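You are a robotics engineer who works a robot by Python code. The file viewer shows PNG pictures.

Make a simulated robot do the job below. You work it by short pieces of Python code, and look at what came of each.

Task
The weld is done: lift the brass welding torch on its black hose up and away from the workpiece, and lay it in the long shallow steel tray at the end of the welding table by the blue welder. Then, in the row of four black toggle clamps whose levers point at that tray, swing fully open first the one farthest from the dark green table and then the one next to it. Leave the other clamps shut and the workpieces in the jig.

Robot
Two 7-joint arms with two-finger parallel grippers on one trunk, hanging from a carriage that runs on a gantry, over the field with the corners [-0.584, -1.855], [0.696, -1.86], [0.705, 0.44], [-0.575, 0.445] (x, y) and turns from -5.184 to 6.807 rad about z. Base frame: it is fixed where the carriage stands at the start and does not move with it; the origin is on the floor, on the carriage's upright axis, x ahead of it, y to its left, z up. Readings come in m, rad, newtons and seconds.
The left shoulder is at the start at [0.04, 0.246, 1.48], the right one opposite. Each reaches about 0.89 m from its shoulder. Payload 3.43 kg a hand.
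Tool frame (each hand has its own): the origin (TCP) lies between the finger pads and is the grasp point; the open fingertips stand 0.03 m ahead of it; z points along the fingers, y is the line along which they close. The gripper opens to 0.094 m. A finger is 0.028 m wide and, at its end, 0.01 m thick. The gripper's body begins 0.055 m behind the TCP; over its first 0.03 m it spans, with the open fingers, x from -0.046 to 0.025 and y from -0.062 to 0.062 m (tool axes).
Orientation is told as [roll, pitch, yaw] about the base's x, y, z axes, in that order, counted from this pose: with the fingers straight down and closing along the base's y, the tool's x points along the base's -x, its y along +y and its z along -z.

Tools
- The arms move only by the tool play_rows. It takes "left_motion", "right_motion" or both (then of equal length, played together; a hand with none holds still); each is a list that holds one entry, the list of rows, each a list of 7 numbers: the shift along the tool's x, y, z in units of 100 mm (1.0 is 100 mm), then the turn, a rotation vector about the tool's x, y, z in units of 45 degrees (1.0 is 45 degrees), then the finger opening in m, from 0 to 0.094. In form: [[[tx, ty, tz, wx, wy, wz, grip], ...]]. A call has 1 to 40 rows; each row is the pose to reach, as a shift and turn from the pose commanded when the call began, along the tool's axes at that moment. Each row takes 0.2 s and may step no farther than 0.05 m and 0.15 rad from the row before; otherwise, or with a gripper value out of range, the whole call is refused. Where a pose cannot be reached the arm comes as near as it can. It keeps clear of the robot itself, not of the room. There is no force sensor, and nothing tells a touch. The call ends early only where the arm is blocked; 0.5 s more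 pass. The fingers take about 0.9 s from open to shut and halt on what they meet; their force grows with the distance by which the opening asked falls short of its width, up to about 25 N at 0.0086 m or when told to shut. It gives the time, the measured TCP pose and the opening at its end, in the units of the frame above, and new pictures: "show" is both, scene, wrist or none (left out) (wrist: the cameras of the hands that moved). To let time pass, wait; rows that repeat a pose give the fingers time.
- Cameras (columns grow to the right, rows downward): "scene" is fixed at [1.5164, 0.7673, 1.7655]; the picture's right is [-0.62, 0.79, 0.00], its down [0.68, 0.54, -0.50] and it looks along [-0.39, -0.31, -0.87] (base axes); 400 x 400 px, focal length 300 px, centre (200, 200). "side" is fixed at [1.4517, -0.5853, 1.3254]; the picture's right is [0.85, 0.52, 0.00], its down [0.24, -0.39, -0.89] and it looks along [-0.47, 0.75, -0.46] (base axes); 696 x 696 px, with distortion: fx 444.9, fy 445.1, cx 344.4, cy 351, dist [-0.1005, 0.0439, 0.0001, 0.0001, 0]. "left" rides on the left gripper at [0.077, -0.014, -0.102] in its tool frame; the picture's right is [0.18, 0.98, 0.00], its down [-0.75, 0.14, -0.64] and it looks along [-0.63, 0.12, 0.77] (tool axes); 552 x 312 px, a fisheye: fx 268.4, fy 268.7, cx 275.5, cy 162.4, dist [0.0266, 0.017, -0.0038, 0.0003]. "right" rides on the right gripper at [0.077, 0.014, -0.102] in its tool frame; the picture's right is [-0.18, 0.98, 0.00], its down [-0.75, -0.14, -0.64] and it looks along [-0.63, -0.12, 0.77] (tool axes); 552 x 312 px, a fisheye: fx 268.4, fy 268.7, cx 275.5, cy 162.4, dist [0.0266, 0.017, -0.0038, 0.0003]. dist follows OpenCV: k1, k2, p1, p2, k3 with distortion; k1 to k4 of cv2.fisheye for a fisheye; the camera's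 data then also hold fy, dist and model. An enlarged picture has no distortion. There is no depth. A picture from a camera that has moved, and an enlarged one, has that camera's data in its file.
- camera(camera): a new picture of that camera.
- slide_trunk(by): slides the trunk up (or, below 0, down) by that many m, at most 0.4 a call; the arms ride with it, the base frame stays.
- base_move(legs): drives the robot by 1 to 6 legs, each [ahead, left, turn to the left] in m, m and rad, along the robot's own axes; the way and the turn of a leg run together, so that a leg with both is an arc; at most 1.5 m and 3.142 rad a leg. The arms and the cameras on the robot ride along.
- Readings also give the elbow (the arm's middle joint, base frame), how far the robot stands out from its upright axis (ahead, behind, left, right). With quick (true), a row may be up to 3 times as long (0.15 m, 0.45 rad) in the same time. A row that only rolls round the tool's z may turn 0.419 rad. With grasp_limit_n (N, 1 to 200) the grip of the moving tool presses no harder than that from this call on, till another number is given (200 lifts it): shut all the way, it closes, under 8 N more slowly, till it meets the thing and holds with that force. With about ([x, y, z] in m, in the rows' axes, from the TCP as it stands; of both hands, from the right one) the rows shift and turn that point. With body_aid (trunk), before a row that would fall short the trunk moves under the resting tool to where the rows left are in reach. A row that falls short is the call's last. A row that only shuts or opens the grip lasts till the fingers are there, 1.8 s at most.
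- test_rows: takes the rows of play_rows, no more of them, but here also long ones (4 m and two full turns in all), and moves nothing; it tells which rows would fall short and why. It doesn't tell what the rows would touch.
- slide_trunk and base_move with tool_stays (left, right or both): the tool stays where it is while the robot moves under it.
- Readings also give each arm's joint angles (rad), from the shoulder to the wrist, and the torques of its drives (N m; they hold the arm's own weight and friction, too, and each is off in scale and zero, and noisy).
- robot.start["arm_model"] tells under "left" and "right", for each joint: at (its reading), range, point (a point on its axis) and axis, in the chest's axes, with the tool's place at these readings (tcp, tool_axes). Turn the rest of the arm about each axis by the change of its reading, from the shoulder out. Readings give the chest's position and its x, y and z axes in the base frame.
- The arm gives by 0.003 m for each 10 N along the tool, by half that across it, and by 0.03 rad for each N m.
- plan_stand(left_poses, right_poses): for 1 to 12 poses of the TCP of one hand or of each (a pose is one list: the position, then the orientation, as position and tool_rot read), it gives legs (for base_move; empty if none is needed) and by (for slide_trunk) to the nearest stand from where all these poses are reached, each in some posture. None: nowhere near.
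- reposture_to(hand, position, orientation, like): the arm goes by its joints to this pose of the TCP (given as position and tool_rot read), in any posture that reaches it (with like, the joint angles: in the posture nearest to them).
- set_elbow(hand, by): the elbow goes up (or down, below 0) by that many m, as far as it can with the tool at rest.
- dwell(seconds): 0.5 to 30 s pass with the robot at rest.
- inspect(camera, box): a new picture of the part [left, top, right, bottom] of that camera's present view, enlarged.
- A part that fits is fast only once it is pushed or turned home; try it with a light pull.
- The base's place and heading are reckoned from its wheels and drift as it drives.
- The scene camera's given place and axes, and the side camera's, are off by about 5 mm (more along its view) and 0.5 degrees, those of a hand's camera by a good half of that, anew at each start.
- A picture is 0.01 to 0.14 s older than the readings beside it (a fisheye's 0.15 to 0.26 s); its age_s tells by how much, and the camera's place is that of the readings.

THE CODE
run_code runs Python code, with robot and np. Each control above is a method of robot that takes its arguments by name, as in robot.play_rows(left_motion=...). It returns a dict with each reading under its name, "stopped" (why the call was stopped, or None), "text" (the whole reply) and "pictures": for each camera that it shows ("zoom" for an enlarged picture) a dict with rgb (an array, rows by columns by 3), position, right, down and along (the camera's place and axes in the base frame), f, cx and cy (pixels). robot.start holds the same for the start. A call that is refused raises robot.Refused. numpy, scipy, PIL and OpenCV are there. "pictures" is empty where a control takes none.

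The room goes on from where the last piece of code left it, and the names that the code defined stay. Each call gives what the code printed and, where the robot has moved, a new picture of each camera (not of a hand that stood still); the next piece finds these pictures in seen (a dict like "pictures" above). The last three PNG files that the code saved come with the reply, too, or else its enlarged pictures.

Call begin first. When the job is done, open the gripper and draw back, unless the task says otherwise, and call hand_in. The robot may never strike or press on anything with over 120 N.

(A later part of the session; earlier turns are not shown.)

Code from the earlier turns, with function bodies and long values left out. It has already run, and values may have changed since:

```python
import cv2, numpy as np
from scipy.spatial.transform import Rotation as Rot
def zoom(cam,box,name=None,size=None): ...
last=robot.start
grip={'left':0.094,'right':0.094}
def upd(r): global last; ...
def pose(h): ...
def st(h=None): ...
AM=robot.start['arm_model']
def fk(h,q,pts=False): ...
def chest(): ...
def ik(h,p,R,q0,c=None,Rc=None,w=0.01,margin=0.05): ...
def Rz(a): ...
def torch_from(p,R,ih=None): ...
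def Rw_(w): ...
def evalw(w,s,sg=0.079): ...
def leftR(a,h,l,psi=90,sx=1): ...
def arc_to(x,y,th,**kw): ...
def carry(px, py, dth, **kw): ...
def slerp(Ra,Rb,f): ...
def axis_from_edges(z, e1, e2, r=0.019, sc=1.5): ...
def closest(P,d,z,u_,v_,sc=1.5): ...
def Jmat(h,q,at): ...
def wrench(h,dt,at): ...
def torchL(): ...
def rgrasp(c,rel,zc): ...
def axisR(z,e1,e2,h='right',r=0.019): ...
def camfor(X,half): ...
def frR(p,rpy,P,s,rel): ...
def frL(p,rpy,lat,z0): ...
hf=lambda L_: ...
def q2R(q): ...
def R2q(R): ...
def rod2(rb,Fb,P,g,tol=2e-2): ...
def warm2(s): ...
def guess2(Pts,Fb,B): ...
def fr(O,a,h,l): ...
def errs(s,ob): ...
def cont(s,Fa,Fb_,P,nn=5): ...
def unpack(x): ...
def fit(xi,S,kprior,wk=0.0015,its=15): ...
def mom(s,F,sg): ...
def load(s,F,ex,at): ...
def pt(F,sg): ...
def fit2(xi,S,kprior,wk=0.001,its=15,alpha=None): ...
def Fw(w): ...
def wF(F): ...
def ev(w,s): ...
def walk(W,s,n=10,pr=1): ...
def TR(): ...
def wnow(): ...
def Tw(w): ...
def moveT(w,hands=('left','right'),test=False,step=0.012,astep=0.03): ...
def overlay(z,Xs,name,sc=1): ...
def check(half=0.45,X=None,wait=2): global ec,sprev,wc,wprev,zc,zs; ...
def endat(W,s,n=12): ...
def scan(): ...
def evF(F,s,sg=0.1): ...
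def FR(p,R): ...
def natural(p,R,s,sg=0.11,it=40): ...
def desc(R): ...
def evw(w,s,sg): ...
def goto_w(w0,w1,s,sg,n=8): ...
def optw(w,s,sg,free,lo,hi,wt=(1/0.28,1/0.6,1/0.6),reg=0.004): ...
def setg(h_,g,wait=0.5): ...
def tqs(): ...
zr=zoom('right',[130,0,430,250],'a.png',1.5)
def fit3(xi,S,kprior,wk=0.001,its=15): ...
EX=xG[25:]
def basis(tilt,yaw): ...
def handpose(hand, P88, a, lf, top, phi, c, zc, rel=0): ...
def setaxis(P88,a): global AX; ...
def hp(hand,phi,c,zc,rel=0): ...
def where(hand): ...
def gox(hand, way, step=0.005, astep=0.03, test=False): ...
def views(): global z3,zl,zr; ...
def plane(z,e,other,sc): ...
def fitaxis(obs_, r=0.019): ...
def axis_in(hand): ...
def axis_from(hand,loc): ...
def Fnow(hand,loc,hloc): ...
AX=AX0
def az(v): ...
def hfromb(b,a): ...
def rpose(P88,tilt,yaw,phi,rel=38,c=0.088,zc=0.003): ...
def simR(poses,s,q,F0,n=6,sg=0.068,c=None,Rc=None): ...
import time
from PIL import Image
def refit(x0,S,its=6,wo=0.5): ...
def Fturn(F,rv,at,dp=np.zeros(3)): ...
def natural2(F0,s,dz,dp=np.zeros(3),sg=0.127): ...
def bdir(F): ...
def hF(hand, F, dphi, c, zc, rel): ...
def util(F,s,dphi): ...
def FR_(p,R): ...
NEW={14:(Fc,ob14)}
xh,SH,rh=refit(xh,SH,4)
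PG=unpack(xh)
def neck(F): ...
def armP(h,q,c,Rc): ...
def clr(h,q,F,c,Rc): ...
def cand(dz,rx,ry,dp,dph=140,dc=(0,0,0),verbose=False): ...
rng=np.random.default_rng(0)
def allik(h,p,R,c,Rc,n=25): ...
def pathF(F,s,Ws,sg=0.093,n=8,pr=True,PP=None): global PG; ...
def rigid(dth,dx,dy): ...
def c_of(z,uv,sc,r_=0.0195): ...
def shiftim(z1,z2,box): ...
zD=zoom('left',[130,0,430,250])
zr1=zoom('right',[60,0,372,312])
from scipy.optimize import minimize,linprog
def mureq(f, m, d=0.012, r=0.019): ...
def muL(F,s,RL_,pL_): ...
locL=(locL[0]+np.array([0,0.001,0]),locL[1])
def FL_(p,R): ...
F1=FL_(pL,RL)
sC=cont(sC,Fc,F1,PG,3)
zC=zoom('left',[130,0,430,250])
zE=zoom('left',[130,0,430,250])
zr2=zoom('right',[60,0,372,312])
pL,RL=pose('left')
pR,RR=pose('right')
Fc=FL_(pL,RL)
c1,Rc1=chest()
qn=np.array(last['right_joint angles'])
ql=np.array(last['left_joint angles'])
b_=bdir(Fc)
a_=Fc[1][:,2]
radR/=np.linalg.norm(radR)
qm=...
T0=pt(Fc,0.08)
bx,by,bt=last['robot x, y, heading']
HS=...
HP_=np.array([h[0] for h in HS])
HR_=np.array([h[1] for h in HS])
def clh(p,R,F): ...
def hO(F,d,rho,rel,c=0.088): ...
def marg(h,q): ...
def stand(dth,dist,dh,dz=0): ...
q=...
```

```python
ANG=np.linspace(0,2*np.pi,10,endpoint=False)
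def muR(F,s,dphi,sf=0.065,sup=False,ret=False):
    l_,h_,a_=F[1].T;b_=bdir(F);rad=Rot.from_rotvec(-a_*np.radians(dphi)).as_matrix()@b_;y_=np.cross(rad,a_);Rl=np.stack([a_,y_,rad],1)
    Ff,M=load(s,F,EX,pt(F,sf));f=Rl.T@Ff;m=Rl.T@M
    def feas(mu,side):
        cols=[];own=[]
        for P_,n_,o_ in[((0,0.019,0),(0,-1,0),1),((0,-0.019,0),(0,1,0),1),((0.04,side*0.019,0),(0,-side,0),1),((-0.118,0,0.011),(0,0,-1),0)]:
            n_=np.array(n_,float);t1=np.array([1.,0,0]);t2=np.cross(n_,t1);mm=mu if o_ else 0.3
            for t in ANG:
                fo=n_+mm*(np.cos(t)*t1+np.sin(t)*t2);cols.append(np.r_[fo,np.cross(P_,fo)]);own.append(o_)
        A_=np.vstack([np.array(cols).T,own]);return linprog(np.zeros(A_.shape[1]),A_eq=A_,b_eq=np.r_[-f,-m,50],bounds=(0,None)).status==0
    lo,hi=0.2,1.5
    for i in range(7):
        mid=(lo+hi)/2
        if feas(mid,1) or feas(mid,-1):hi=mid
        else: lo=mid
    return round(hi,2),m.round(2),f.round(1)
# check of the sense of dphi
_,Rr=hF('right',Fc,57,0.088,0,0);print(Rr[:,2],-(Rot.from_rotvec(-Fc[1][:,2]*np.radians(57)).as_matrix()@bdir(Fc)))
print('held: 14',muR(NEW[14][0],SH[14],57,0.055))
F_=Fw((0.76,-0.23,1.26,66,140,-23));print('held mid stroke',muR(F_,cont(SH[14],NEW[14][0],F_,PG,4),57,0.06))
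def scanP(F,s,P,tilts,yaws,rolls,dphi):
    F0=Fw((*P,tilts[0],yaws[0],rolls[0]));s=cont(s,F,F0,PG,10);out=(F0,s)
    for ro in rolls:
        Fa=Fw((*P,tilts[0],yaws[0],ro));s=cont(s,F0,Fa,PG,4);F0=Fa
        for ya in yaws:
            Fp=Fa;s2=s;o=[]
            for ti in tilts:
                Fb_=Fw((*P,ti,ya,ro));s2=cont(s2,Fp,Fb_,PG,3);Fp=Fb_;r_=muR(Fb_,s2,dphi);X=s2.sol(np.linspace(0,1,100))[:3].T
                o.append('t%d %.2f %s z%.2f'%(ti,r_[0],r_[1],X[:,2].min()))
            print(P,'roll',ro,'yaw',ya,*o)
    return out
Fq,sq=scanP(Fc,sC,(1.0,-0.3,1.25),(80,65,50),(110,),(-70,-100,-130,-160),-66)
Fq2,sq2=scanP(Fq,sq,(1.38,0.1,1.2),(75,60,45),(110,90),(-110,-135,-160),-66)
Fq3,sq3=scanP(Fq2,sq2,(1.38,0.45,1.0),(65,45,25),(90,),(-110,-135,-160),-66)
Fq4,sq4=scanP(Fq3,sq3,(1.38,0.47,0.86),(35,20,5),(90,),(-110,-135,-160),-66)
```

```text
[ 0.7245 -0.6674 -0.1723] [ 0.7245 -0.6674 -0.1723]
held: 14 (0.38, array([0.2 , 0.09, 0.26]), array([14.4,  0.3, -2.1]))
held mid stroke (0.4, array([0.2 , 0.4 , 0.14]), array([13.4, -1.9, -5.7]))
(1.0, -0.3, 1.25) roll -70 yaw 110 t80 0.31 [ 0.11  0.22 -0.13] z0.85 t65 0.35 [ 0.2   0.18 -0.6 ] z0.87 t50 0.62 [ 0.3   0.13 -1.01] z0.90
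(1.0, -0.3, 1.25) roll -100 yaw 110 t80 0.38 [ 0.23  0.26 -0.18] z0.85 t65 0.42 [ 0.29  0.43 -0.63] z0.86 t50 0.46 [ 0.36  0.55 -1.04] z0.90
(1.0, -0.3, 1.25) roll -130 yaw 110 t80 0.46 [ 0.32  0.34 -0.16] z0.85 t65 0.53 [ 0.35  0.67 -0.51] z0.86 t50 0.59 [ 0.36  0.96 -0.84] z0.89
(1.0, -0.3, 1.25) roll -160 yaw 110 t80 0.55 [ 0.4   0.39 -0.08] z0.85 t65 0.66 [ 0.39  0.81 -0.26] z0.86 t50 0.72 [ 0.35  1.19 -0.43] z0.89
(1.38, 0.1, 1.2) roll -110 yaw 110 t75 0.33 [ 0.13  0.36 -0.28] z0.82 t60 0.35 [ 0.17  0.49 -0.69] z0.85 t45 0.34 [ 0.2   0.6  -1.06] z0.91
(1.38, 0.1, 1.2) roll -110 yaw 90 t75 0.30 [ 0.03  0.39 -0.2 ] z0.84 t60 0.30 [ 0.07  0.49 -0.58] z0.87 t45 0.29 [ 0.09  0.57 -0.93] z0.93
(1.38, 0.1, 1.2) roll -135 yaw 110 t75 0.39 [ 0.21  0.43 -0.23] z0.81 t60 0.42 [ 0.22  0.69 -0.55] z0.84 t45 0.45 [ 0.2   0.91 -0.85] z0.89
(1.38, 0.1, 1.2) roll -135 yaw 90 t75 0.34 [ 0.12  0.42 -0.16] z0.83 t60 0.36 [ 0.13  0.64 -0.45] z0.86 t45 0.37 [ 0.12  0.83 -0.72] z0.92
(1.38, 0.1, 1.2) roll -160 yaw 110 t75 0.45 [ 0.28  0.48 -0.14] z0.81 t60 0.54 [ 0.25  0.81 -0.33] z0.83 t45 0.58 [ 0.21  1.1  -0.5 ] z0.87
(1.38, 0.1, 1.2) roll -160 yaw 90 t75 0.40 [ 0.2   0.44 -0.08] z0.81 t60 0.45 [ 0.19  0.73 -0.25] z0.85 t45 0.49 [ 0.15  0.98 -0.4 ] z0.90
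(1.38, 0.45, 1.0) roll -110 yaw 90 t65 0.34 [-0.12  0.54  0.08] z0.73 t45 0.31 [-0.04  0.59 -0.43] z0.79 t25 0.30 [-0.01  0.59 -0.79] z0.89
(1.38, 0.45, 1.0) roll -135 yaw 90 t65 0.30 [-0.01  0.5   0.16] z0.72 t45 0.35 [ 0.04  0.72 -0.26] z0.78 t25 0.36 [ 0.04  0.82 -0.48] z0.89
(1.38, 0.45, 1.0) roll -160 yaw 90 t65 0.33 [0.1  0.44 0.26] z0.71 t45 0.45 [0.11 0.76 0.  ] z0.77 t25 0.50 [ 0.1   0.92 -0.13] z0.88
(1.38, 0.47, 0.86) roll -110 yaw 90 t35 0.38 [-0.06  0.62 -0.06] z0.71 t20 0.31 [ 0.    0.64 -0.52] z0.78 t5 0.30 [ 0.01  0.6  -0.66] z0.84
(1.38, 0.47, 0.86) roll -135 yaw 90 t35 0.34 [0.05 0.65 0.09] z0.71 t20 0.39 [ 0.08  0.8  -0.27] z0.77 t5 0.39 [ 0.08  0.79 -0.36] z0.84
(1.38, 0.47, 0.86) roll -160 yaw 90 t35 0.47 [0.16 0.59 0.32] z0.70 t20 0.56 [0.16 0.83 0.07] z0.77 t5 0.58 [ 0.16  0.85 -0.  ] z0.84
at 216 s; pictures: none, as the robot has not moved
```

```python
def side(q,F,c,Rc):
    # >0: nozzle tip lies to the right of the forearm (seen from the shoulder)
    P=armP('right',q,c,Rc);v=P[4]-P[3];w=neck(F)[-1]-P[3];return -np.cross(v,w)[2]/np.linalg.norm(v[:2])
atL=pt(Fc,0.127);t0=time.time();RES=[]
seeds=[np.array([1.35,0.6,-1.95,1.25,-1.2,1.0,2.7]),np.array([1.6,0.3,-2.4,1.3,-0.8,1.1,2.7])]
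for it in range(260):
    tz=rng.uniform(0,25);ty=rng.uniform(-10,12);dth=rng.uniform(-75,-20);dist=rng.uniform(0.36,0.52);dh=rng.uniform(-15,40);dz=rng.choice([0,0,-0.08])
    rv=RL@np.radians([0,ty,tz]);F=Fturn(Fc,rv,atL);Rr=Rot.from_rotvec(rv).as_matrix();pl=atL+Rr@(pL-atL);Rl=Rr@RL
    c,Rc=stand(dth,dist,dh,dz)
    q2,e3,e4=ik('left',pl,Rl,np.array([0.25,-0.1,-1.5,1.1,1.15,-0.05,0.25]),c,Rc,margin=0.12)
    if e3*5+e4>0.01: continue
    for q in seeds:
        cl=[];er=0
        for rho in(0,0.06):
            q,e5,e6=ik('right',*hO(F,-62,rho,46),q,c,Rc,margin=0.15);cl.append(clr('right',q,F,c,Rc));er=max(er,e5*5+e6)
            if rho==0:q0_=q
            if er>0.01:break
        if er<0.01: RES.append((min(cl),tz,ty,dth,dist,dh,dz,side(q0_,F,c,Rc),q0_,q2,np.linalg.norm((neck(F)[-1]-c)[:2])))
RES.sort(key=lambda r:-r[0]);print(len(RES),time.time()-t0)
for r_ in RES[:30]: print('cl %.3f tz %.0f ty %.0f dth %.0f dist %.2f dh %.0f dz %.2f side %.2f'%r_[:8],r_[8].round(1),r_[9].round(1),'%.2f'%r_[10])
print('dir of +tz lean',np.cross(RL[:,2],-Fc[1][:,2]))
```

```text
106 30.686014413833618
cl 0.045 tz 10 ty -0 dth -20 dist 0.50 dh 19 dz 0.00 side -0.12 [ 0.7  1.  -1.   1.4 -1.3  0.7  2.9] [ 0.4 -0.2 -1.6  1.   0.8  0.   0.3] 0.47
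cl 0.045 tz 25 ty -10 dth -20 dist 0.41 dh 10 dz 0.00 side -0.16 [ 0.6  1.1 -1.   1.8 -0.9  0.5  2.9] [ 0.4  0.1 -1.8  1.2  1.1  0.1 -0. ] 0.37
cl 0.045 tz 10 ty -0 dth -20 dist 0.50 dh 19 dz 0.00 side -0.12 [ 0.7  1.  -1.   1.4 -1.3  0.7  2.9] [ 0.4 -0.2 -1.6  1.   0.8  0.   0.3] 0.47
cl 0.045 tz 25 ty -10 dth -20 dist 0.41 dh 10 dz 0.00 side -0.16 [ 0.6  1.1 -1.   1.8 -0.9  0.5  2.9] [ 0.4  0.1 -1.8  1.2  1.1  0.1 -0. ] 0.37
cl 0.045 tz 8 ty -9 dth -36 dist 0.38 dh -12 dz 0.00 side -0.13 [ 1.3  0.4 -1.8  1.4 -1.2  0.7  2.9] [-0.   0.1 -1.2  1.3  1.3  0.3 -0. ] 0.35
cl 0.045 tz 24 ty -1 dth -37 dist 0.39 dh 31 dz 0.00 side -0.12 [ 1.3  1.4 -2.1  1.9 -0.5  0.9  2.9] [ 0.2 -0.2 -1.8  1.1  1.1 -0.  -0.1] 0.46
cl 0.045 tz 8 ty -9 dth -36 dist 0.38 dh -12 dz 0.00 side -0.13 [ 1.3  0.4 -1.8  1.4 -1.2  0.7  2.9] [-0.   0.1 -1.2  1.3  1.3  0.3 -0. ] 0.35
cl 0.041 tz 24 ty -1 dth -37 dist 0.39 dh 31 dz 0.00 side -0.12 [ 1.2  1.4 -2.   1.9 -0.6  0.9  2.8] [ 0.2 -0.2 -1.8  1.1  1.1 -0.  -0.1] 0.46
cl 0.040 tz 9 ty 2 dth -21 dist 0.49 dh 11 dz 0.00 side -0.10 [ 1.1  0.8 -1.4  1.3 -1.3  0.8  2.9] [ 0.4 -0.  -1.6  1.2  0.9 -0.1  0.2] 0.48
cl 0.040 tz 9 ty 2 dth -21 dist 0.49 dh 11 dz 0.00 side -0.10 [ 1.1  0.8 -1.4  1.3 -1.3  0.8  2.9] [ 0.4 -0.  -1.6  1.2  0.9 -0.1  0.2] 0.48
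cl 0.037 tz 24 ty -3 dth -33 dist 0.41 dh 27 dz 0.00 side -0.12 [ 1.   1.4 -1.7  1.8 -0.6  0.8  2.9] [ 0.3 -0.2 -1.8  1.1  1.1 -0.  -0.1] 0.45
cl 0.037 tz 24 ty -3 dth -33 dist 0.41 dh 27 dz 0.00 side -0.12 [ 1.   1.4 -1.7  1.8 -0.6  0.8  2.9] [ 0.3 -0.2 -1.8  1.1  1.1 -0.  -0.1] 0.45
cl 0.035 tz 6 ty -9 dth -42 dist 0.38 dh -12 dz 0.00 side -0.11 [ 1.4  0.3 -2.   1.4 -1.1  0.8  2.9] [-0.1 -0.  -1.1  1.3  1.3  0.3 -0. ] 0.37
cl 0.033 tz 5 ty -1 dth -34 dist 0.44 dh 5 dz 0.00 side -0.10 [ 1.3  0.6 -1.8  1.3 -1.2  0.8  2.9] [ 0.3 -0.  -1.5  1.2  1.2 -0.1  0.1] 0.45
cl 0.033 tz 5 ty -1 dth -34 dist 0.44 dh 5 dz 0.00 side -0.10 [ 1.3  0.6 -1.8  1.3 -1.2  0.8  2.9] [ 0.3 -0.  -1.5  1.2  1.2 -0.1  0.1] 0.45
cl 0.032 tz 2 ty -5 dth -31 dist 0.49 dh 6 dz 0.00 side -0.11 [ 1.4  0.6 -1.8  1.2 -1.2  0.8  2.9] [ 0.3 -0.1 -1.5  1.   1.1  0.   0.3] 0.46
cl 0.032 tz 2 ty -5 dth -31 dist 0.49 dh 6 dz 0.00 side -0.11 [ 1.3  0.6 -1.8  1.2 -1.2  0.8  2.9] [ 0.3 -0.1 -1.5  1.   1.1  0.   0.3] 0.46
cl 0.031 tz 21 ty -7 dth -34 dist 0.44 dh 3 dz 0.00 side -0.09 [ 1.4  0.7 -2.   1.5 -0.8  0.9  2.9] [ 0.3 -0.  -1.6  1.1  1.3 -0.  -0. ] 0.45
cl 0.031 tz 19 ty 4 dth -47 dist 0.36 dh 38 dz 0.00 side -0.10 [ 1.5  1.4 -2.4  1.9 -0.7  0.9  2.8] [ 0.1 -0.3 -1.8  1.1  1.2 -0.1 -0.2] 0.48
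cl 0.029 tz 6 ty -9 dth -42 dist 0.38 dh -12 dz 0.00 side -0.11 [ 1.4  0.3 -1.9  1.3 -1.2  0.8  2.8] [-0.1 -0.  -1.1  1.3  1.3  0.3 -0. ] 0.37
cl 0.029 tz 19 ty -3 dth -23 dist 0.52 dh 18 dz -0.08 side -0.10 [ 0.9  1.1 -1.1  1.5 -1.2  0.8  2.9] [ 0.6 -0.1 -1.6  1.2  0.8 -0.2  0.1] 0.50
cl 0.029 tz 19 ty -3 dth -23 dist 0.52 dh 18 dz -0.08 side -0.10 [ 0.9  1.1 -1.1  1.5 -1.2  0.8  2.9] [ 0.6 -0.1 -1.6  1.2  0.8 -0.2  0.1] 0.50
cl 0.028 tz 13 ty -7 dth -33 dist 0.48 dh 25 dz -0.08 side -0.12 [ 0.6  1.3 -0.8  1.7 -1.3  0.7  2.9] [ 0.4 -0.2 -1.7  1.1  0.9 -0.1  0.1] 0.47
cl 0.028 tz 13 ty -7 dth -33 dist 0.48 dh 25 dz -0.08 side -0.12 [ 0.6  1.3 -0.8  1.7 -1.3  0.7  2.9] [ 0.4 -0.2 -1.7  1.1  0.9 -0.1  0.1] 0.47
cl 0.028 tz 13 ty -5 dth -40 dist 0.41 dh 9 dz 0.00 side -0.11 [ 1.3  0.8 -1.9  1.6 -1.   0.8  2.9] [ 0.2 -0.1 -1.6  1.1  1.3  0.   0. ] 0.44
cl 0.028 tz 6 ty 9 dth -33 dist 0.41 dh 36 dz 0.00 side -0.10 [-0.   1.3 -0.4  1.7 -1.3  0.7  2.9] [ 0.3 -0.2 -1.7  1.2  0.8 -0.2  0.1] 0.48
cl 0.028 tz 6 ty 9 dth -33 dist 0.41 dh 36 dz 0.00 side -0.10 [ 0.   1.3 -0.5  1.7 -1.3  0.7  2.9] [ 0.3 -0.2 -1.7  1.2  0.8 -0.2  0.1] 0.48
cl 0.027 tz 7 ty -1 dth -44 dist 0.42 dh 10 dz -0.08 side -0.09 [ 1.4  0.8 -1.7  1.6 -1.3  0.9  2.9] [ 0.2 -0.1 -1.5  1.4  1.3 -0.2 -0.2] 0.46
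cl 0.027 tz 7 ty -1 dth -44 dist 0.42 dh 10 dz -0.08 side -0.09 [ 1.4  0.8 -1.7  1.6 -1.3  0.9  2.9] [ 0.2 -0.1 -1.5  1.4  1.3 -0.2 -0.2] 0.46
cl 0.026 tz 13 ty -5 dth -40 dist 0.41 dh 9 dz 0.00 side -0.11 [ 1.3  0.8 -1.8  1.6 -1.   0.8  2.8] [ 0.2 -0.1 -1.6  1.1  1.3  0.   0. ] 0.44
dir of +tz lean [ 0.6596 -0.7217 -0.1628]
at 216 s; pictures: none, as the robot has not moved
```

```python
def now():
    global Fc,pL,RL
    pL,RL=pose('left');Fc=FL_(pL,RL);c,Rc=chest();q=np.array(last['right_joint angles'])
    print('R q',q.round(2),'arm cl %.3f hand cl %.3f side %.2f'%(clr('right',q,Fc,c,Rc),clh(*pose('right'),Fc),side(q,Fc,c,Rc)),'L open',last['left_opening'],'stopped',last['stopped'])
pR,RR=pose('right')
gox('right',[(pR+0.035*radR,RR,0.063)],step=0.005);now()
gox('right',[(pR+0.07*radR,RR,0.063)],step=0.007);now()
P=hO(Fc,55,0.105,68)
gox('right',[(*P,0.063)],step=0.01,astep=0.04);now()
zE2=zoom('left',[130,0,430,250]);print(shiftim(zE,zE2,(220,100,450,350)))
```

```text
R q [ 1.76 -0.24 -2.43  1.21 -1.28  0.68  2.03] arm cl 0.034 hand cl 0.008 side 0.01 L open 0.043 stopped None
R q [ 1.73 -0.37 -2.5   1.02 -1.31  0.8   1.95] arm cl 0.035 hand cl 0.032 side 0.04 L open 0.043 stopped None
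R q [ 1.72 -0.11 -2.28  1.13 -1.13  0.61  1.94] arm cl 0.026 hand cl 0.028 side -0.03 L open 0.0428 stopped None
(array([-0.1,  0.2]), 6.907095432281494)
at 222 s; pictures: scene, right, side, 375_zoom.png
```

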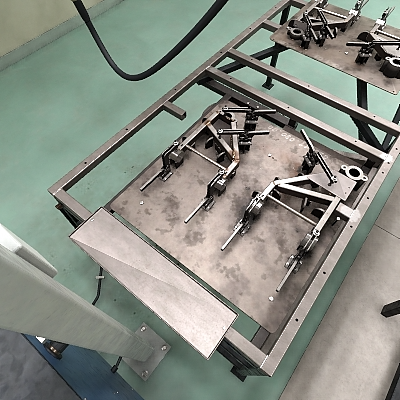

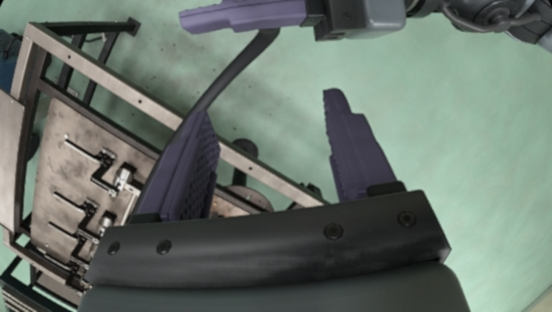

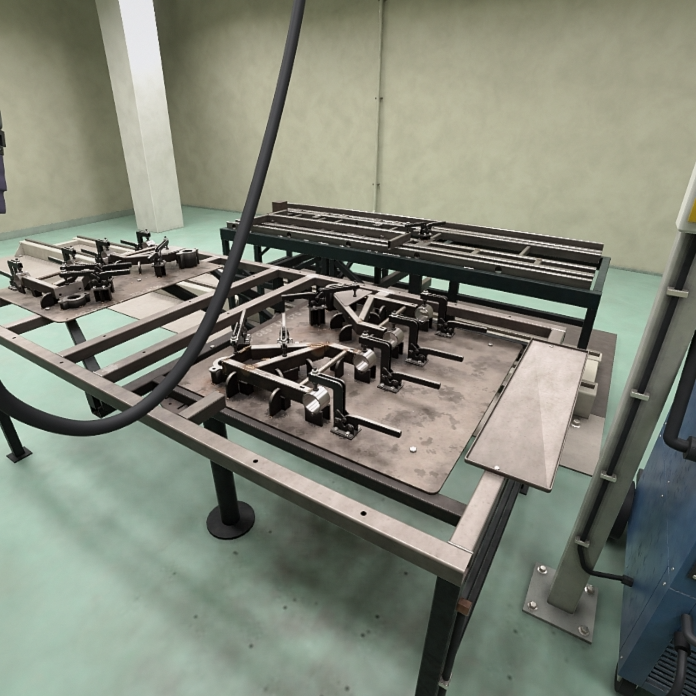

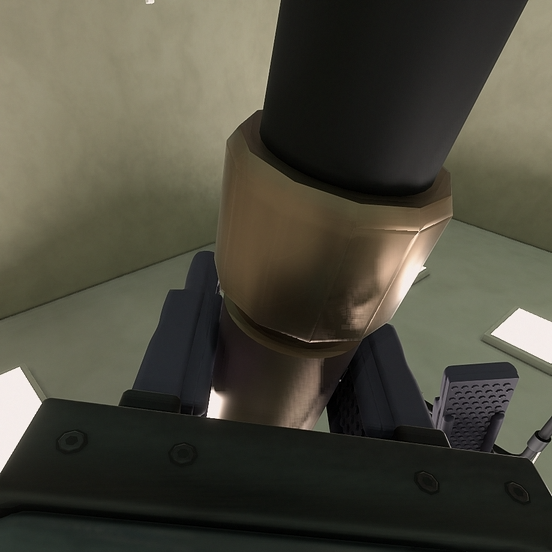

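```python
for d,rho,rel in[(35,0.125,75),(12,0.125,75),(-15,0.115,70)]:
    P=hO(Fc,d,rho,rel)
    q,e1,e2=ik('right',*P,np.array(last['right_joint angles']));cl_=clr('right',q,Fc,*chest());print('pred',round(cl_,3))
    if cl_<0.012: break
    gox('right',[(*P,0.063)],step=0.015,astep=0.06);now()
zE3=zoom('left',[130,0,430,250])
Image.fromarray(np.hstack([zE['rgb'][:,150:],zE2['rgb'][:,150:],zE3['rgb'][:,150:]])).save('a.png')
st()
```

```text
pred 0.025
R q [ 1.66  0.01 -2.19  1.03 -1.1   0.57  2.12] arm cl 0.024 hand cl 0.028 side -0.06 L open 0.0428 stopped None
pred 0.038
R q [ 1.59  0.13 -2.1   0.96 -1.16  0.58  2.32] arm cl 0.038 hand cl 0.028 side -0.09 L open 0.0428 stopped None
pred 0.075
R q [ 1.52  0.33 -1.99  1.01 -1.18  0.61  2.64] arm cl 0.076 hand cl 0.031 side -0.15 L open 0.0428 stopped None
left pos [ 0.8109 -0.4216  1.1939] rpy [ 1.746 -1.402 -1.008] open 0.0428 
  q [0.504, 0.321, -1.613, 1.426, 0.728, 0.031, 0.511] tq [15.5, -7.93, 7.84, 12.73, 3.23, 2.69, 0.32] elb [0.3719, -0.6554, 1.3303]
right pos [ 0.8605 -0.3268  1.237 ] rpy [0.209 0.375 1.222] open 0.0624 
  q [1.52, 0.333, -1.993, 1.014, -1.176, 0.611, 2.635] tq [25.99, -0.72, 6.4, -1.89, -0.02, 0.99, -0.02] elb [1.0312, -0.5204, 1.5919]
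  t 228.0 base [0.6821, -0.8712, 1.515] chest [0.6844, -0.8702, 1.6215] stopped None
at 228 s; pictures: scene, right, side, a.png
```

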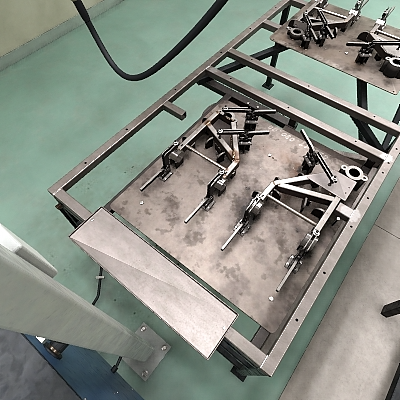

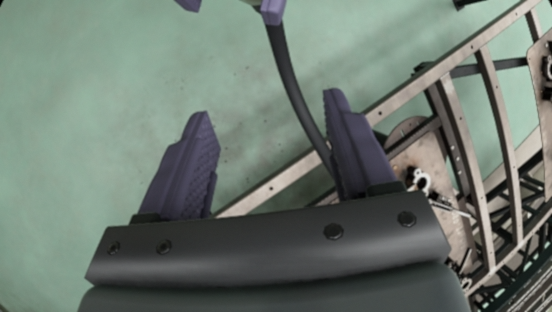

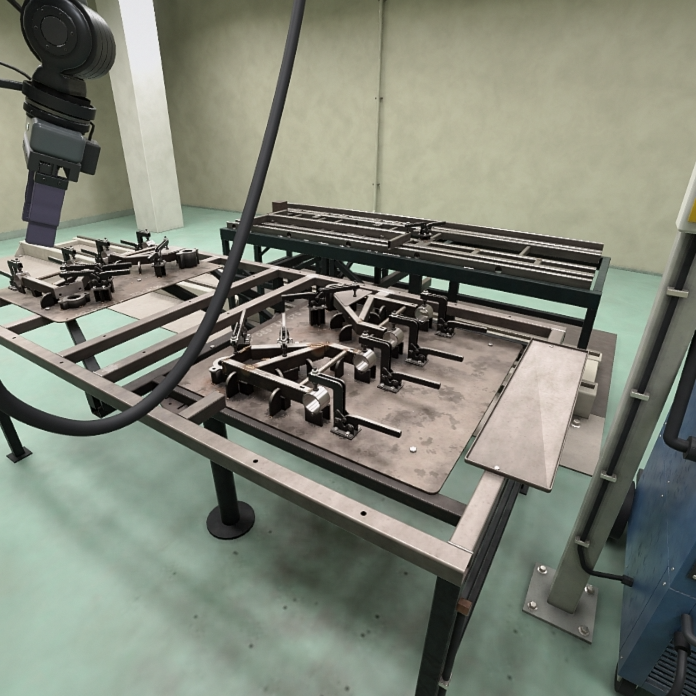

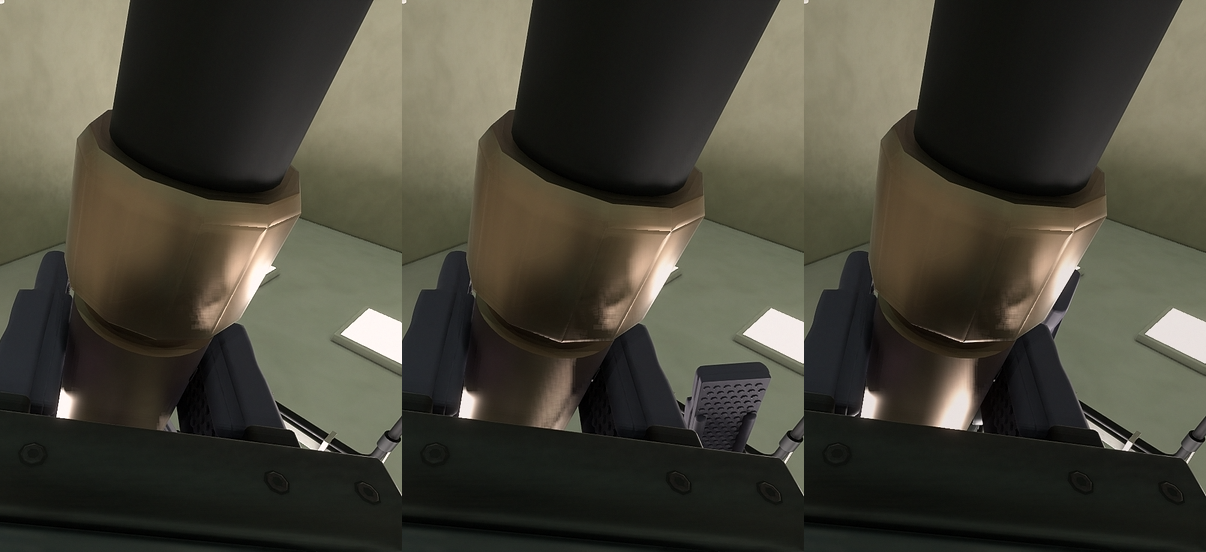

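```python
now();c1,Rc1=chest();qn=np.array(last['right_joint angles']);ql=np.array(last['left_joint angles']);bx,by,bt=last['robot x, y, heading'];T0=pt(Fc,0.08)
RES=[]
for dth in(-15,-22,-29,-36):
  for dist in(0.44,0.48,0.52):
    for dh in(-8,2,12,22):
        c,Rc=stand(dth,dist,dh);q2,e3,e4=ik('left',pL,RL,ql,c,Rc,margin=0.12)
        if e3*5+e4>0.01: continue
        q=qn;cl=[];er=0
        for d,rho,rel in((-35,0.09,58),(-62,0.06,46),(-62,0.03,46),(-62,0,46)):
            q,e5,e6=ik('right',*hO(Fc,d,rho,rel),q,c,Rc,margin=0.1);cl.append(clr('right',q,Fc,c,Rc));er=max(er,e5*5+e6)
        if er<0.005: print(dth,dist,dh,c[:2].round(2),q.round(2),np.round(cl,3),'L %.2f'%marg('left',q2),'elb',armP('right',q,c,Rc)[3].round(2))
```

```text
R q [ 1.52  0.33 -1.99  1.01 -1.18  0.61  2.64] arm cl 0.076 hand cl 0.031 side -0.15 L open 0.0428 stopped None
-29 0.44 2 [ 0.5  -0.74] [ 1.24  0.55 -1.63  1.26 -1.35  0.73  2.9 ] [-0.013  0.065  0.074  0.045] L 0.32 elb [ 1.01 -0.65  1.52]
-29 0.48 12 [ 0.47 -0.77] [ 1.24  0.76 -1.64  1.29 -1.3   0.78  2.9 ] [-0.017  0.056  0.067  0.045] L 0.28 elb [ 1.   -0.65  1.53]
-36 0.44 12 [ 0.46 -0.7 ] [ 1.25  0.77 -1.68  1.42 -1.29  0.75  2.9 ] [-0.006  0.057  0.074  0.045] L 0.27 elb [ 1.   -0.65  1.54]
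at 228 s; pictures: none, as the robot has not moved
```

```python
def worldq(h,q,c,Rc):
    T,Rt=fk(h,q);return c+Rc@T,Rc@Rt
def rel_of(p,R,F):
    a_=F[1][:,2];v=p-pt(F,0.081);rho=v-a_*(v@a_);b_=bdir(F);z=R[:,2];rad=-(z-a_*(z@a_))
    an=lambda u:np.degrees(np.arctan2(u@np.cross(b_,a_),u@b_))
    return 'pos dphi %.0f rho %.3f c %.3f | ori dphi %.0f rel %.0f'%(an(rho),np.linalg.norm(rho),0.088+v@a_,an(rad),np.degrees(np.arcsin(z@a_)))
for (dth,dist,dh) in[(-27,0.45,3),(-29,0.45,5)]:
  for d,rho,rel in[(-15,0.115,70),(-30,0.115,65),(-35,0.10,55)]:
    q,e1,e2=ik('right',*hO(Fc,d,rho,rel),qn,margin=0.1);o=[]
    for f in np.linspace(0,1,5):
        c,Rc=stand(dth*f,0.457+(dist-0.457)*f,dh*f);P=worldq('right',q,c,Rc);o.append('%.3f/%.3f'%(clr('right',q,Fc,c,Rc),clh(*P,Fc)))
    print(dth,d,rho,rel,q.round(2),'%.3f'%(e1*5+e2),*o,rel_of(*P,Fc))
    P1=hO(Fc,-62,0.07,46);o=[]
    for f in np.linspace(0,1,5)[1:]:
        p_,R_=P[0]+(P1[0]-P[0])*f,slerp(P[1],P1[1],f);q,e1,e2=ik('right',p_,R_,q,c,Rc,margin=0.08);o.append('%.3f/%.3f/%.3f'%(clr('right',q,Fc,c,Rc),clh(p_,R_,Fc),e1*5+e2))
    q,e1,e2=ik('right',*hO(Fc,-62,0,46),q,c,Rc,margin=0.08)
    print('    ',*o,q.round(2),'%.3f'%(e1*5+e2))
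```

```text
-27 -15 0.115 70 [ 1.52  0.33 -1.99  1.01 -1.18  0.61  2.64] 0.000 0.073/0.030 0.065/0.030 0.053/0.031 0.040/0.031 0.027/0.033 pos dphi -26 rho 0.122 c 0.080 | ori dphi -44 rel 74
     0.033/0.034/0.000 0.041/0.036/0.000 0.050/0.038/0.000 0.059/0.035/0.000 [ 1.23  0.58 -1.6   1.25 -1.34  0.73  2.92] 0.001
-27 -30 0.115 65 [ 1.46  0.45 -1.9   1.04 -1.19  0.64  2.79] 0.000 0.103/0.042 0.094/0.041 0.084/0.039 0.071/0.039 0.058/0.038 pos dphi -41 rho 0.116 c 0.082 | ori dphi -60 rel 69
     0.060/0.040/0.000 0.062/0.042/0.000 0.062/0.039/0.000 0.061/0.035/0.000 [ 1.23  0.58 -1.6   1.25 -1.34  0.73  2.92] 0.001
-27 -35 0.1 55 [ 1.41  0.43 -1.91  0.94 -1.24  0.83  2.76] 0.000 0.107/0.053 0.096/0.051 0.084/0.049 0.073/0.047 0.060/0.046 pos dphi -44 rho 0.099 c 0.083 | ori dphi -63 rel 58
     0.061/0.044/0.000 0.061/0.039/0.000 0.061/0.036/0.000 0.060/0.035/0.000 [ 1.23  0.58 -1.6   1.25 -1.34  0.73  2.92] 0.001
-29 -15 0.115 70 [ 1.52  0.33 -1.99  1.01 -1.18  0.61  2.64] 0.000 0.073/0.030 0.062/0.031 0.048/0.033 0.032/0.036 0.017/0.040 pos dphi -19 rho 0.125 c 0.083 | ori dphi -44 rel 74
     0.025/0.037/0.000 0.035/0.037/0.000 0.045/0.035/0.000 0.054/0.035/0.000 [ 1.25  0.62 -1.65  1.29 -1.31  0.75  2.92] 0.000
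-29 -30 0.115 65 [ 1.46  0.45 -1.9   1.04 -1.19  0.64  2.79] 0.000 0.103/0.042 0.091/0.040 0.078/0.039 0.062/0.040 0.047/0.041 pos dphi -33 rho 0.115 c 0.084 | ori dphi -60 rel 69
     0.051/0.040/0.000 0.054/0.041/0.000 0.057/0.036/0.000 0.055/0.035/0.000 [ 1.25  0.62 -1.65  1.29 -1.31  0.75  2.92] 0.001
-29 -35 0.1 55 [ 1.41  0.43 -1.91  0.94 -1.24  0.83  2.76] 0.000 0.107/0.053 0.092/0.050 0.077/0.048 0.063/0.045 0.048/0.043 pos dphi -35 rho 0.098 c 0.086 | ori dphi -63 rel 58
     0.051/0.037/0.000 0.053/0.034/0.000 0.054/0.033/0.000 0.054/0.035/0.000 [ 1.25  0.62 -1.65  1.29 -1.31  0.75  2.92] 0.000
at 228 s; pictures: none, as the robot has not moved
```

```python
gox('right',[(*hO(Fc,-36,0.10,55),0.063)],step=0.015,astep=0.06);now()
c,Rc=stand(-27,0.45,3);print(c,np.degrees(bt)-24)
pL0,RL0=pose('left')
arc_to(c[0]-(c1[0]-bx),c[1]-(c1[1]-by),bt+np.radians(-24),tool_stays='left')
now();st();print(pL-pL0,np.degrees(Rot.from_matrix(RL@RL0.T).as_rotvec()))
zE4=zoom('left',[130,0,430,250])
Image.fromarray(np.hstack([zE3['rgb'][:,150:],zE4['rgb'][:,150:]])).save('a.png')
```

```text
R q [ 1.41  0.45 -1.88  0.96 -1.26  0.81  2.77] arm cl 0.112 hand cl 0.054 side -0.18 L open 0.0428 stopped None
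[ 0.5023 -0.7588  1.6215] 62.80310596231972
R q [ 1.41  0.44 -1.88  0.96 -1.26  0.81  2.77] arm cl 0.064 hand cl 0.046 side -0.12 L open 0.0428 stopped None
left pos [ 0.8111 -0.4219  1.1938] rpy [ 1.764 -1.4   -1.029] open 0.0428 
  q [0.3, 0.047, -1.517, 1.265, 1.082, -0.091, 0.264] tq [12.71, -14.1, 3.56, 13.11, 2.06, 3.11, 0.32] elb [0.3599, -0.5284, 1.2976]
right pos [ 0.8905 -0.3741  1.2337] rpy [0.213 0.691 0.495] open 0.0624 
  q [1.408, 0.445, -1.881, 0.955, -1.257, 0.808, 2.766] tq [25.25, 0.13, 6.44, -0.91, -0.09, 1.25, -0.01] elb [0.9866, -0.6116, 1.5586]
  t 235.0 base [0.501, -0.7619, 1.1] chest [0.5019, -0.7605, 1.6205] stopped None
[ 0.0003 -0.0004 -0.0001] [ 0.1941 -0.0965 -0.1302]
at 235 s; pictures: scene, right, side, a.png
```

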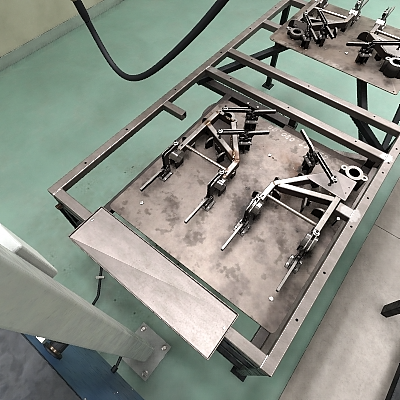

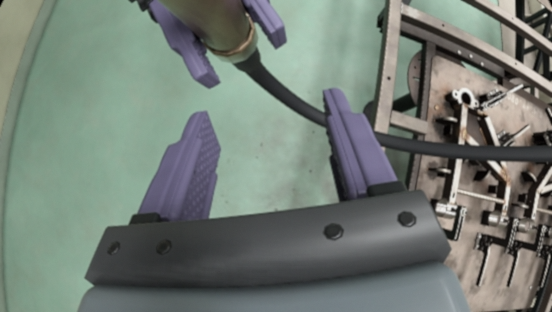

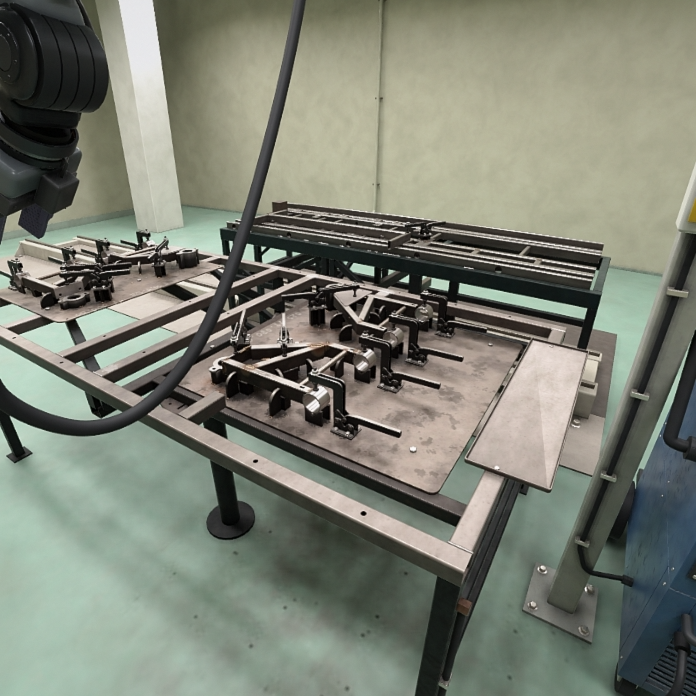

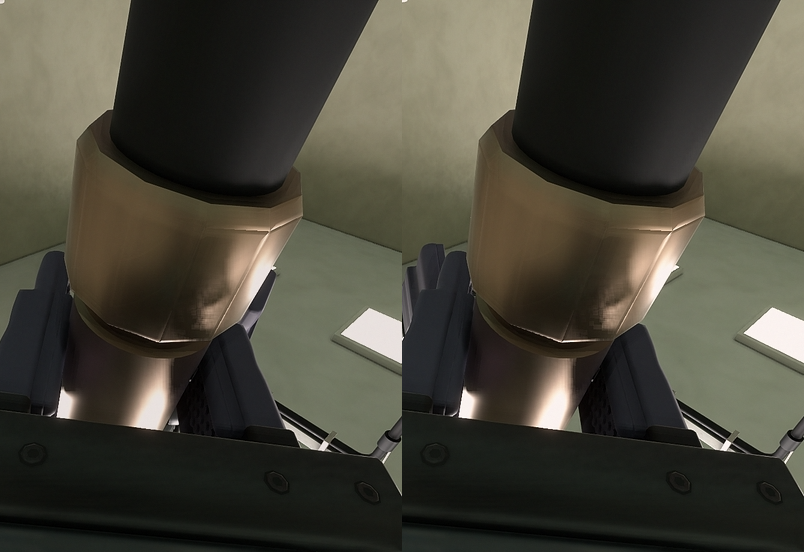

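```python
P=hO(Fc,-62,0.052,44)
gox('right',[(*P,0.063)],test=True)
gox('right',[(*P,0.063)],step=0.01,astep=0.04);now()
axis_from('left',locL);where('left');where('right')
views()
zr4=zoom('right',[120,0,432,312]);overlay(zr4,[[pt(Fc,0.0155)+0.026*bdir(Fc)]],'c.png',1.5)
```

```text
10 every row is in reach
R q [ 1.37  0.46 -1.96  0.98 -1.27  1.06  2.76] arm cl 0.068 hand cl 0.021 side -0.12 L open 0.0428 stopped None
left phi 62.1 rel -7.6 c 0.1343 y -0.0008 zc -0.0114 skew -0.1
right phi -141.7 rel 44.1 c 0.1383 y -0.0007 zc 0.0774 skew 0.6
at 237 s; pictures: scene, right, side, a.png, b.png, c.png
```

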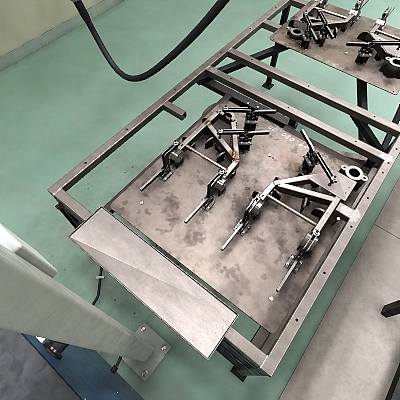

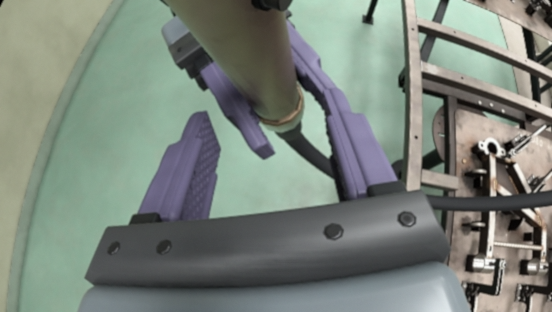

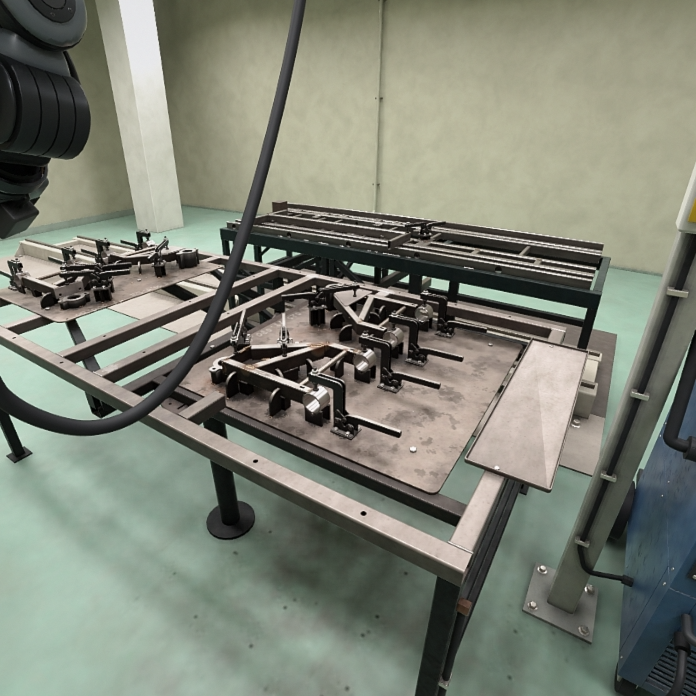

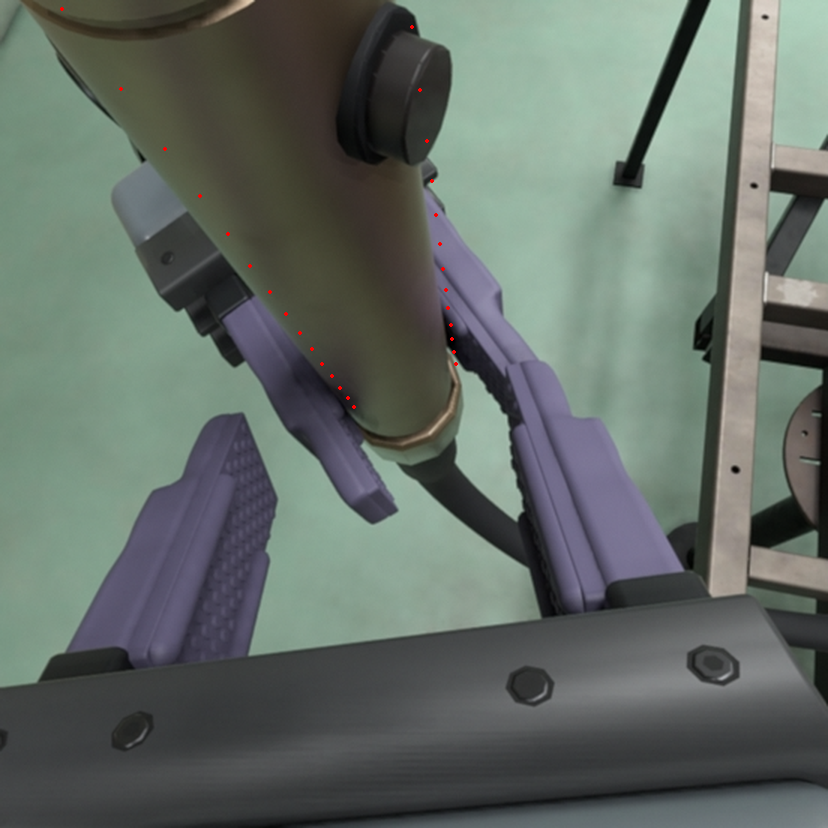

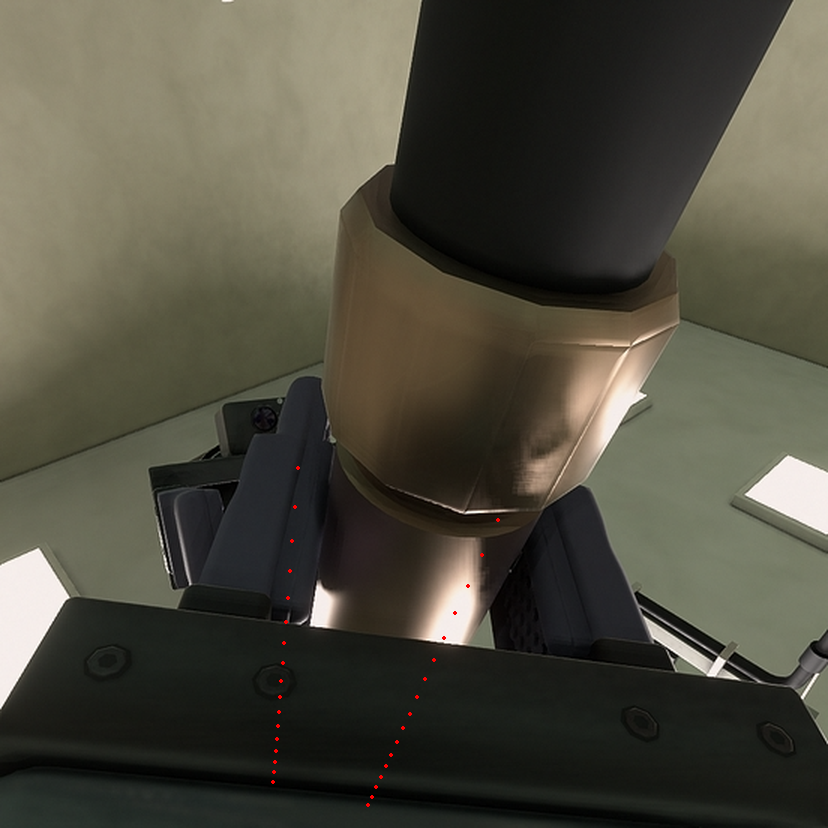

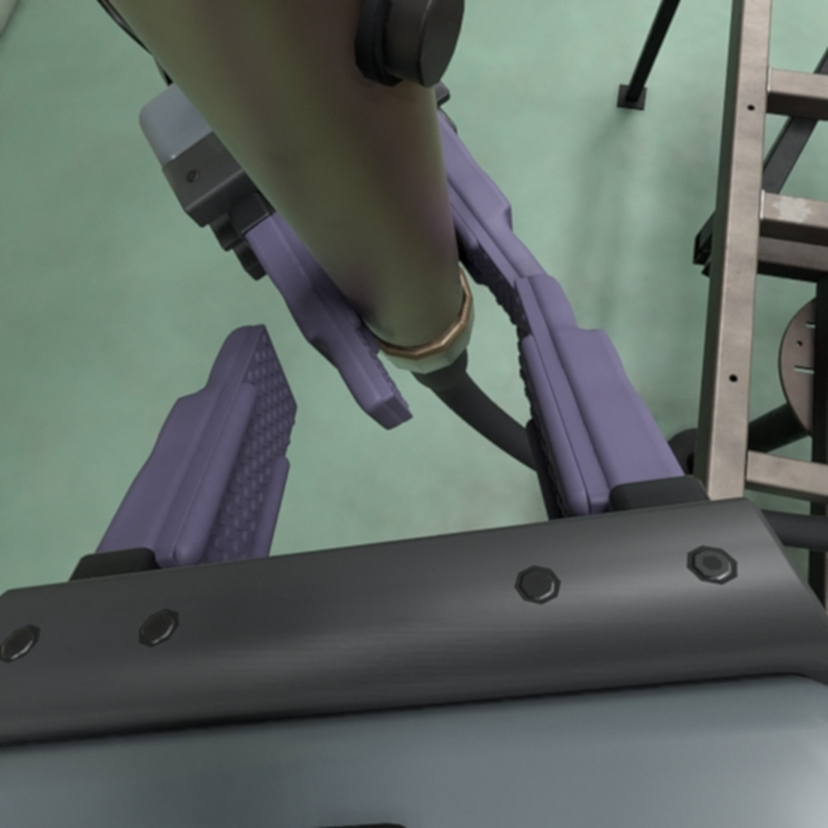

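```python
AXa=AX
fitaxis([(zr,[(61,53),(350,410)],[(421,170),(449,355)],1.5,1.0)])
print('in left',axis_in('left'),'was',locL)
phR=where('right')
for r_ in(0.026,0.028,0.029): print(r_,c_of(zr,(427,103),1.5,r_))
print('base of button',c_of(zr,(338,110),1.5,0.0195),c_of(zr,(368,163),1.5,0.0195),c_of(zr,(390,3),1.5,0.0195))
b_=bdir(Fc);print('assumed button phi',np.degrees(np.arctan2(b_@AX[2],b_@AX[3])))
print('groove',c_of(zr,(150,33),1.5),c_of(zr,(410,437),1.5))
```

```text
shift [ 0.0003 -0.0023  0.0111  0.0136] res [ 0. -0.  0. -0.]
tilt 77.7 yaw 163.6
left phi 59.2 rel -8.5 c 0.1343 y -0.0027 zc -0.0113 skew 0.3
right phi -144.6 rel 45.1 c 0.1375 y -0.0025 zc 0.0763 skew 0.6
in left (array([-0.0458, -0.0029, -0.0044]), array([ 0.9889,  0.0056, -0.1484])) was (array([-0.0459, -0.0007, -0.0052]), array([ 0.9912, -0.0012, -0.1324]))
right phi -144.6 rel 45.1 c 0.1375 y -0.0025 zc 0.0763 skew 0.6
0.026 (0.022, -91.6)
0.028 (0.0181, -97.1)
0.029 (0.0164, -99.4)
base of button (0.0192, -111.0) (0.0298, -105.5) (0.0178, -74.3)
assumed button phi -82.99171511111668
groove (0.0028, -151.9) (0.159, -140.8)
at 237 s; pictures: none, as the robot has not moved
```

```python
pR,RR=pose('right');pL,RL=pose('left')
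setaxis(AX[0]+0.002*RR[:,1],AX[1]);locL=axis_in('left');print(locL)
bL=RL.T@(np.cos(np.radians(-94))*AX[3]+np.sin(np.radians(-94))*AX[2])
F0=Fc;now();sC=cont(sC,F0,Fc,PG,3);print(wF(Fc),muL(Fc,sC,RL,pL))
c1,Rc1=chest();qn=np.array(last['right_joint angles']);ql=np.array(last['left_joint angles']);bx,by,bt=last['robot x, y, heading'];T0=pt(Fc,0.08)
print(np.hypot(bx-T0[0],by-T0[1]))
for dth,dist,dh in[(0,0.45,0),(0,0.47,0),(-6,0.45,0),(-6,0.47,3),(-10,0.45,0),(-10,0.47,4),(-10,0.45,-4)]:
    c,Rc=stand(dth,dist,dh);q2,e3,e4=ik('left',pL,RL,ql,c,Rc,margin=0.1)
    for rel in(40,46):
        q=qn;o=[]
        for rho in(0.05,0):
            q,e5,e6=ik('right',*hO(Fc,-62,rho,rel),q,c,Rc,margin=0.05);o.append('%.3f/%.3f'%(clr('right',q,Fc,c,Rc),e5*5+e6))
        print(dth,dist,dh,rel,q.round(2),*o,'L %.2f %.3f'%(marg('left',q2),e3*5+e4),'ride cl %.3f %.3f'%(clr('right',qn,Fc,c,Rc),clh(*worldq('right',qn,c,Rc),Fc)))
```

```text
(array([-0.0457, -0.0011, -0.0036]), array([ 0.9889,  0.0056, -0.1484]))
R q [ 1.37  0.46 -1.96  0.98 -1.27  1.06  2.76] arm cl 0.076 hand cl 0.020 side -0.13 L open 0.0428 stopped None
[  0.8109  -0.433    1.2303  77.7324 163.6049  -5.    ] (0.31, array([ 0.09, -0.02,  0.38]))
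0.4525851762644438
0 0.45 0 40 [ 1.02  0.62 -1.3   1.21 -1.42  0.69  2.95] 0.105/0.000 0.059/0.013 L 0.38 0.000 ride cl 0.077 0.021
0 0.45 0 46 [ 1.02  0.63 -1.28  1.24 -1.42  0.6   2.95] 0.093/0.000 0.055/0.085 L 0.38 0.000 ride cl 0.077 0.021
0 0.47 0 40 [ 1.13  0.6  -1.48  1.13 -1.34  0.81  2.95] 0.095/0.000 0.058/0.001 L 0.41 0.000 ride cl 0.066 0.006
0 0.47 0 46 [ 1.07  0.6  -1.33  1.17 -1.42  0.63  2.95] 0.093/0.000 0.049/0.035 L 0.41 0.000 ride cl 0.066 0.006
-6 0.45 0 40 [ 1.22  0.58 -1.67  1.19 -1.27  0.9   2.95] 0.078/0.000 0.058/0.000 L 0.29 0.000 ride cl 0.070 0.021
-6 0.45 0 46 [ 1.11  0.61 -1.41  1.24 -1.41  0.65  2.95] 0.091/0.000 0.045/0.001 L 0.29 0.000 ride cl 0.070 0.021
-6 0.47 3 40 [ 1.26  0.62 -1.73  1.17 -1.23  0.97  2.95] 0.065/0.000 0.058/0.000 L 0.31 0.000 ride cl 0.044 -0.004
-6 0.47 3 46 [ 1.16  0.66 -1.5   1.23 -1.36  0.72  2.95] 0.081/0.000 0.045/0.001 L 0.31 0.000 ride cl 0.044 -0.004
-10 0.45 0 40 [ 1.33  0.53 -1.87  1.18 -1.18  1.03  2.95] 0.051/0.000 0.058/0.000 L 0.24 0.000 ride cl 0.066 0.020
-10 0.45 0 46 [ 1.26  0.57 -1.67  1.24 -1.29  0.8   2.95] 0.067/0.000 0.045/0.000 L 0.24 0.000 ride cl 0.066 0.020
-10 0.47 4 40 [ 1.34  0.6  -1.91  1.17 -1.15  1.07  2.95] 0.042/0.000 0.058/0.000 L 0.25 0.000 ride cl 0.034 -0.011
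-10 0.47 4 46 [ 1.28  0.65 -1.71  1.24 -1.26  0.85  2.95] 0.059/0.000 0.045/0.000 L 0.25 0.000 ride cl 0.034 -0.011
-10 0.45 -4 40 [ 1.38  0.39 -1.98  1.09 -1.13  1.12  2.95] 0.036/0.000 0.054/0.000 L 0.20 0.000 ride cl 0.088 0.021
-10 0.45 -4 46 [ 1.33  0.45 -1.82  1.16 -1.24  0.9   2.95] 0.047/0.000 0.045/0.000 L 0.20 0.000 ride cl 0.088 0.021
at 237 s; pictures: none, as the robot has not moved
```

```python
c,Rc=stand(-8,0.4526,0)
arc_to(c[0]-(c1[0]-bx),c[1]-(c1[1]-by),bt+np.radians(-8),tool_stays='left')
now();print(rel_of(*pose('right'),Fc))
P0_,P1_=hO(Fc,-62,0.045,42,0.086),hO(Fc,-62,0.022,42,0.086)
gox('right',[(*P0_,0.060),(*P1_,0.060),(*hO(Fc,-62,0.0,42,0.086),0.060)],test=True)
gox('right',[(*P0_,0.060),(*P1_,0.060)],step=0.007,astep=0.04);now()
axis_from('left',locL);where('left');where('right')
print('right alone',muR(Fc,sC,-62,0.065))
views()
```

```text
R q [ 1.37  0.46 -1.96  0.98 -1.27  1.06  2.76] arm cl 0.067 hand cl 0.019 side -0.12 L open 0.0428 stopped None
pos dphi -60 rho 0.051 c 0.083 | ori dphi -60 rel 46
13 every row is in reach
R q [ 1.31  0.51 -1.82  1.07 -1.29  1.    2.85] arm cl 0.073 hand cl 0.010 side -0.12 L open 0.0428 stopped None
left phi 61.8 rel -8.5 c 0.1342 y -0.0008 zc -0.0105 skew 0.3
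right phi -152.8 rel 42.1 c 0.1048 y -0.0003 zc 0.0337 skew 0.6
right alone (0.28, array([0.04, 0.04, 0.31]), array([13.4, -0.3,  2.7]))
at 241 s; pictures: scene, right, side, a.png, b.png, c.png
```

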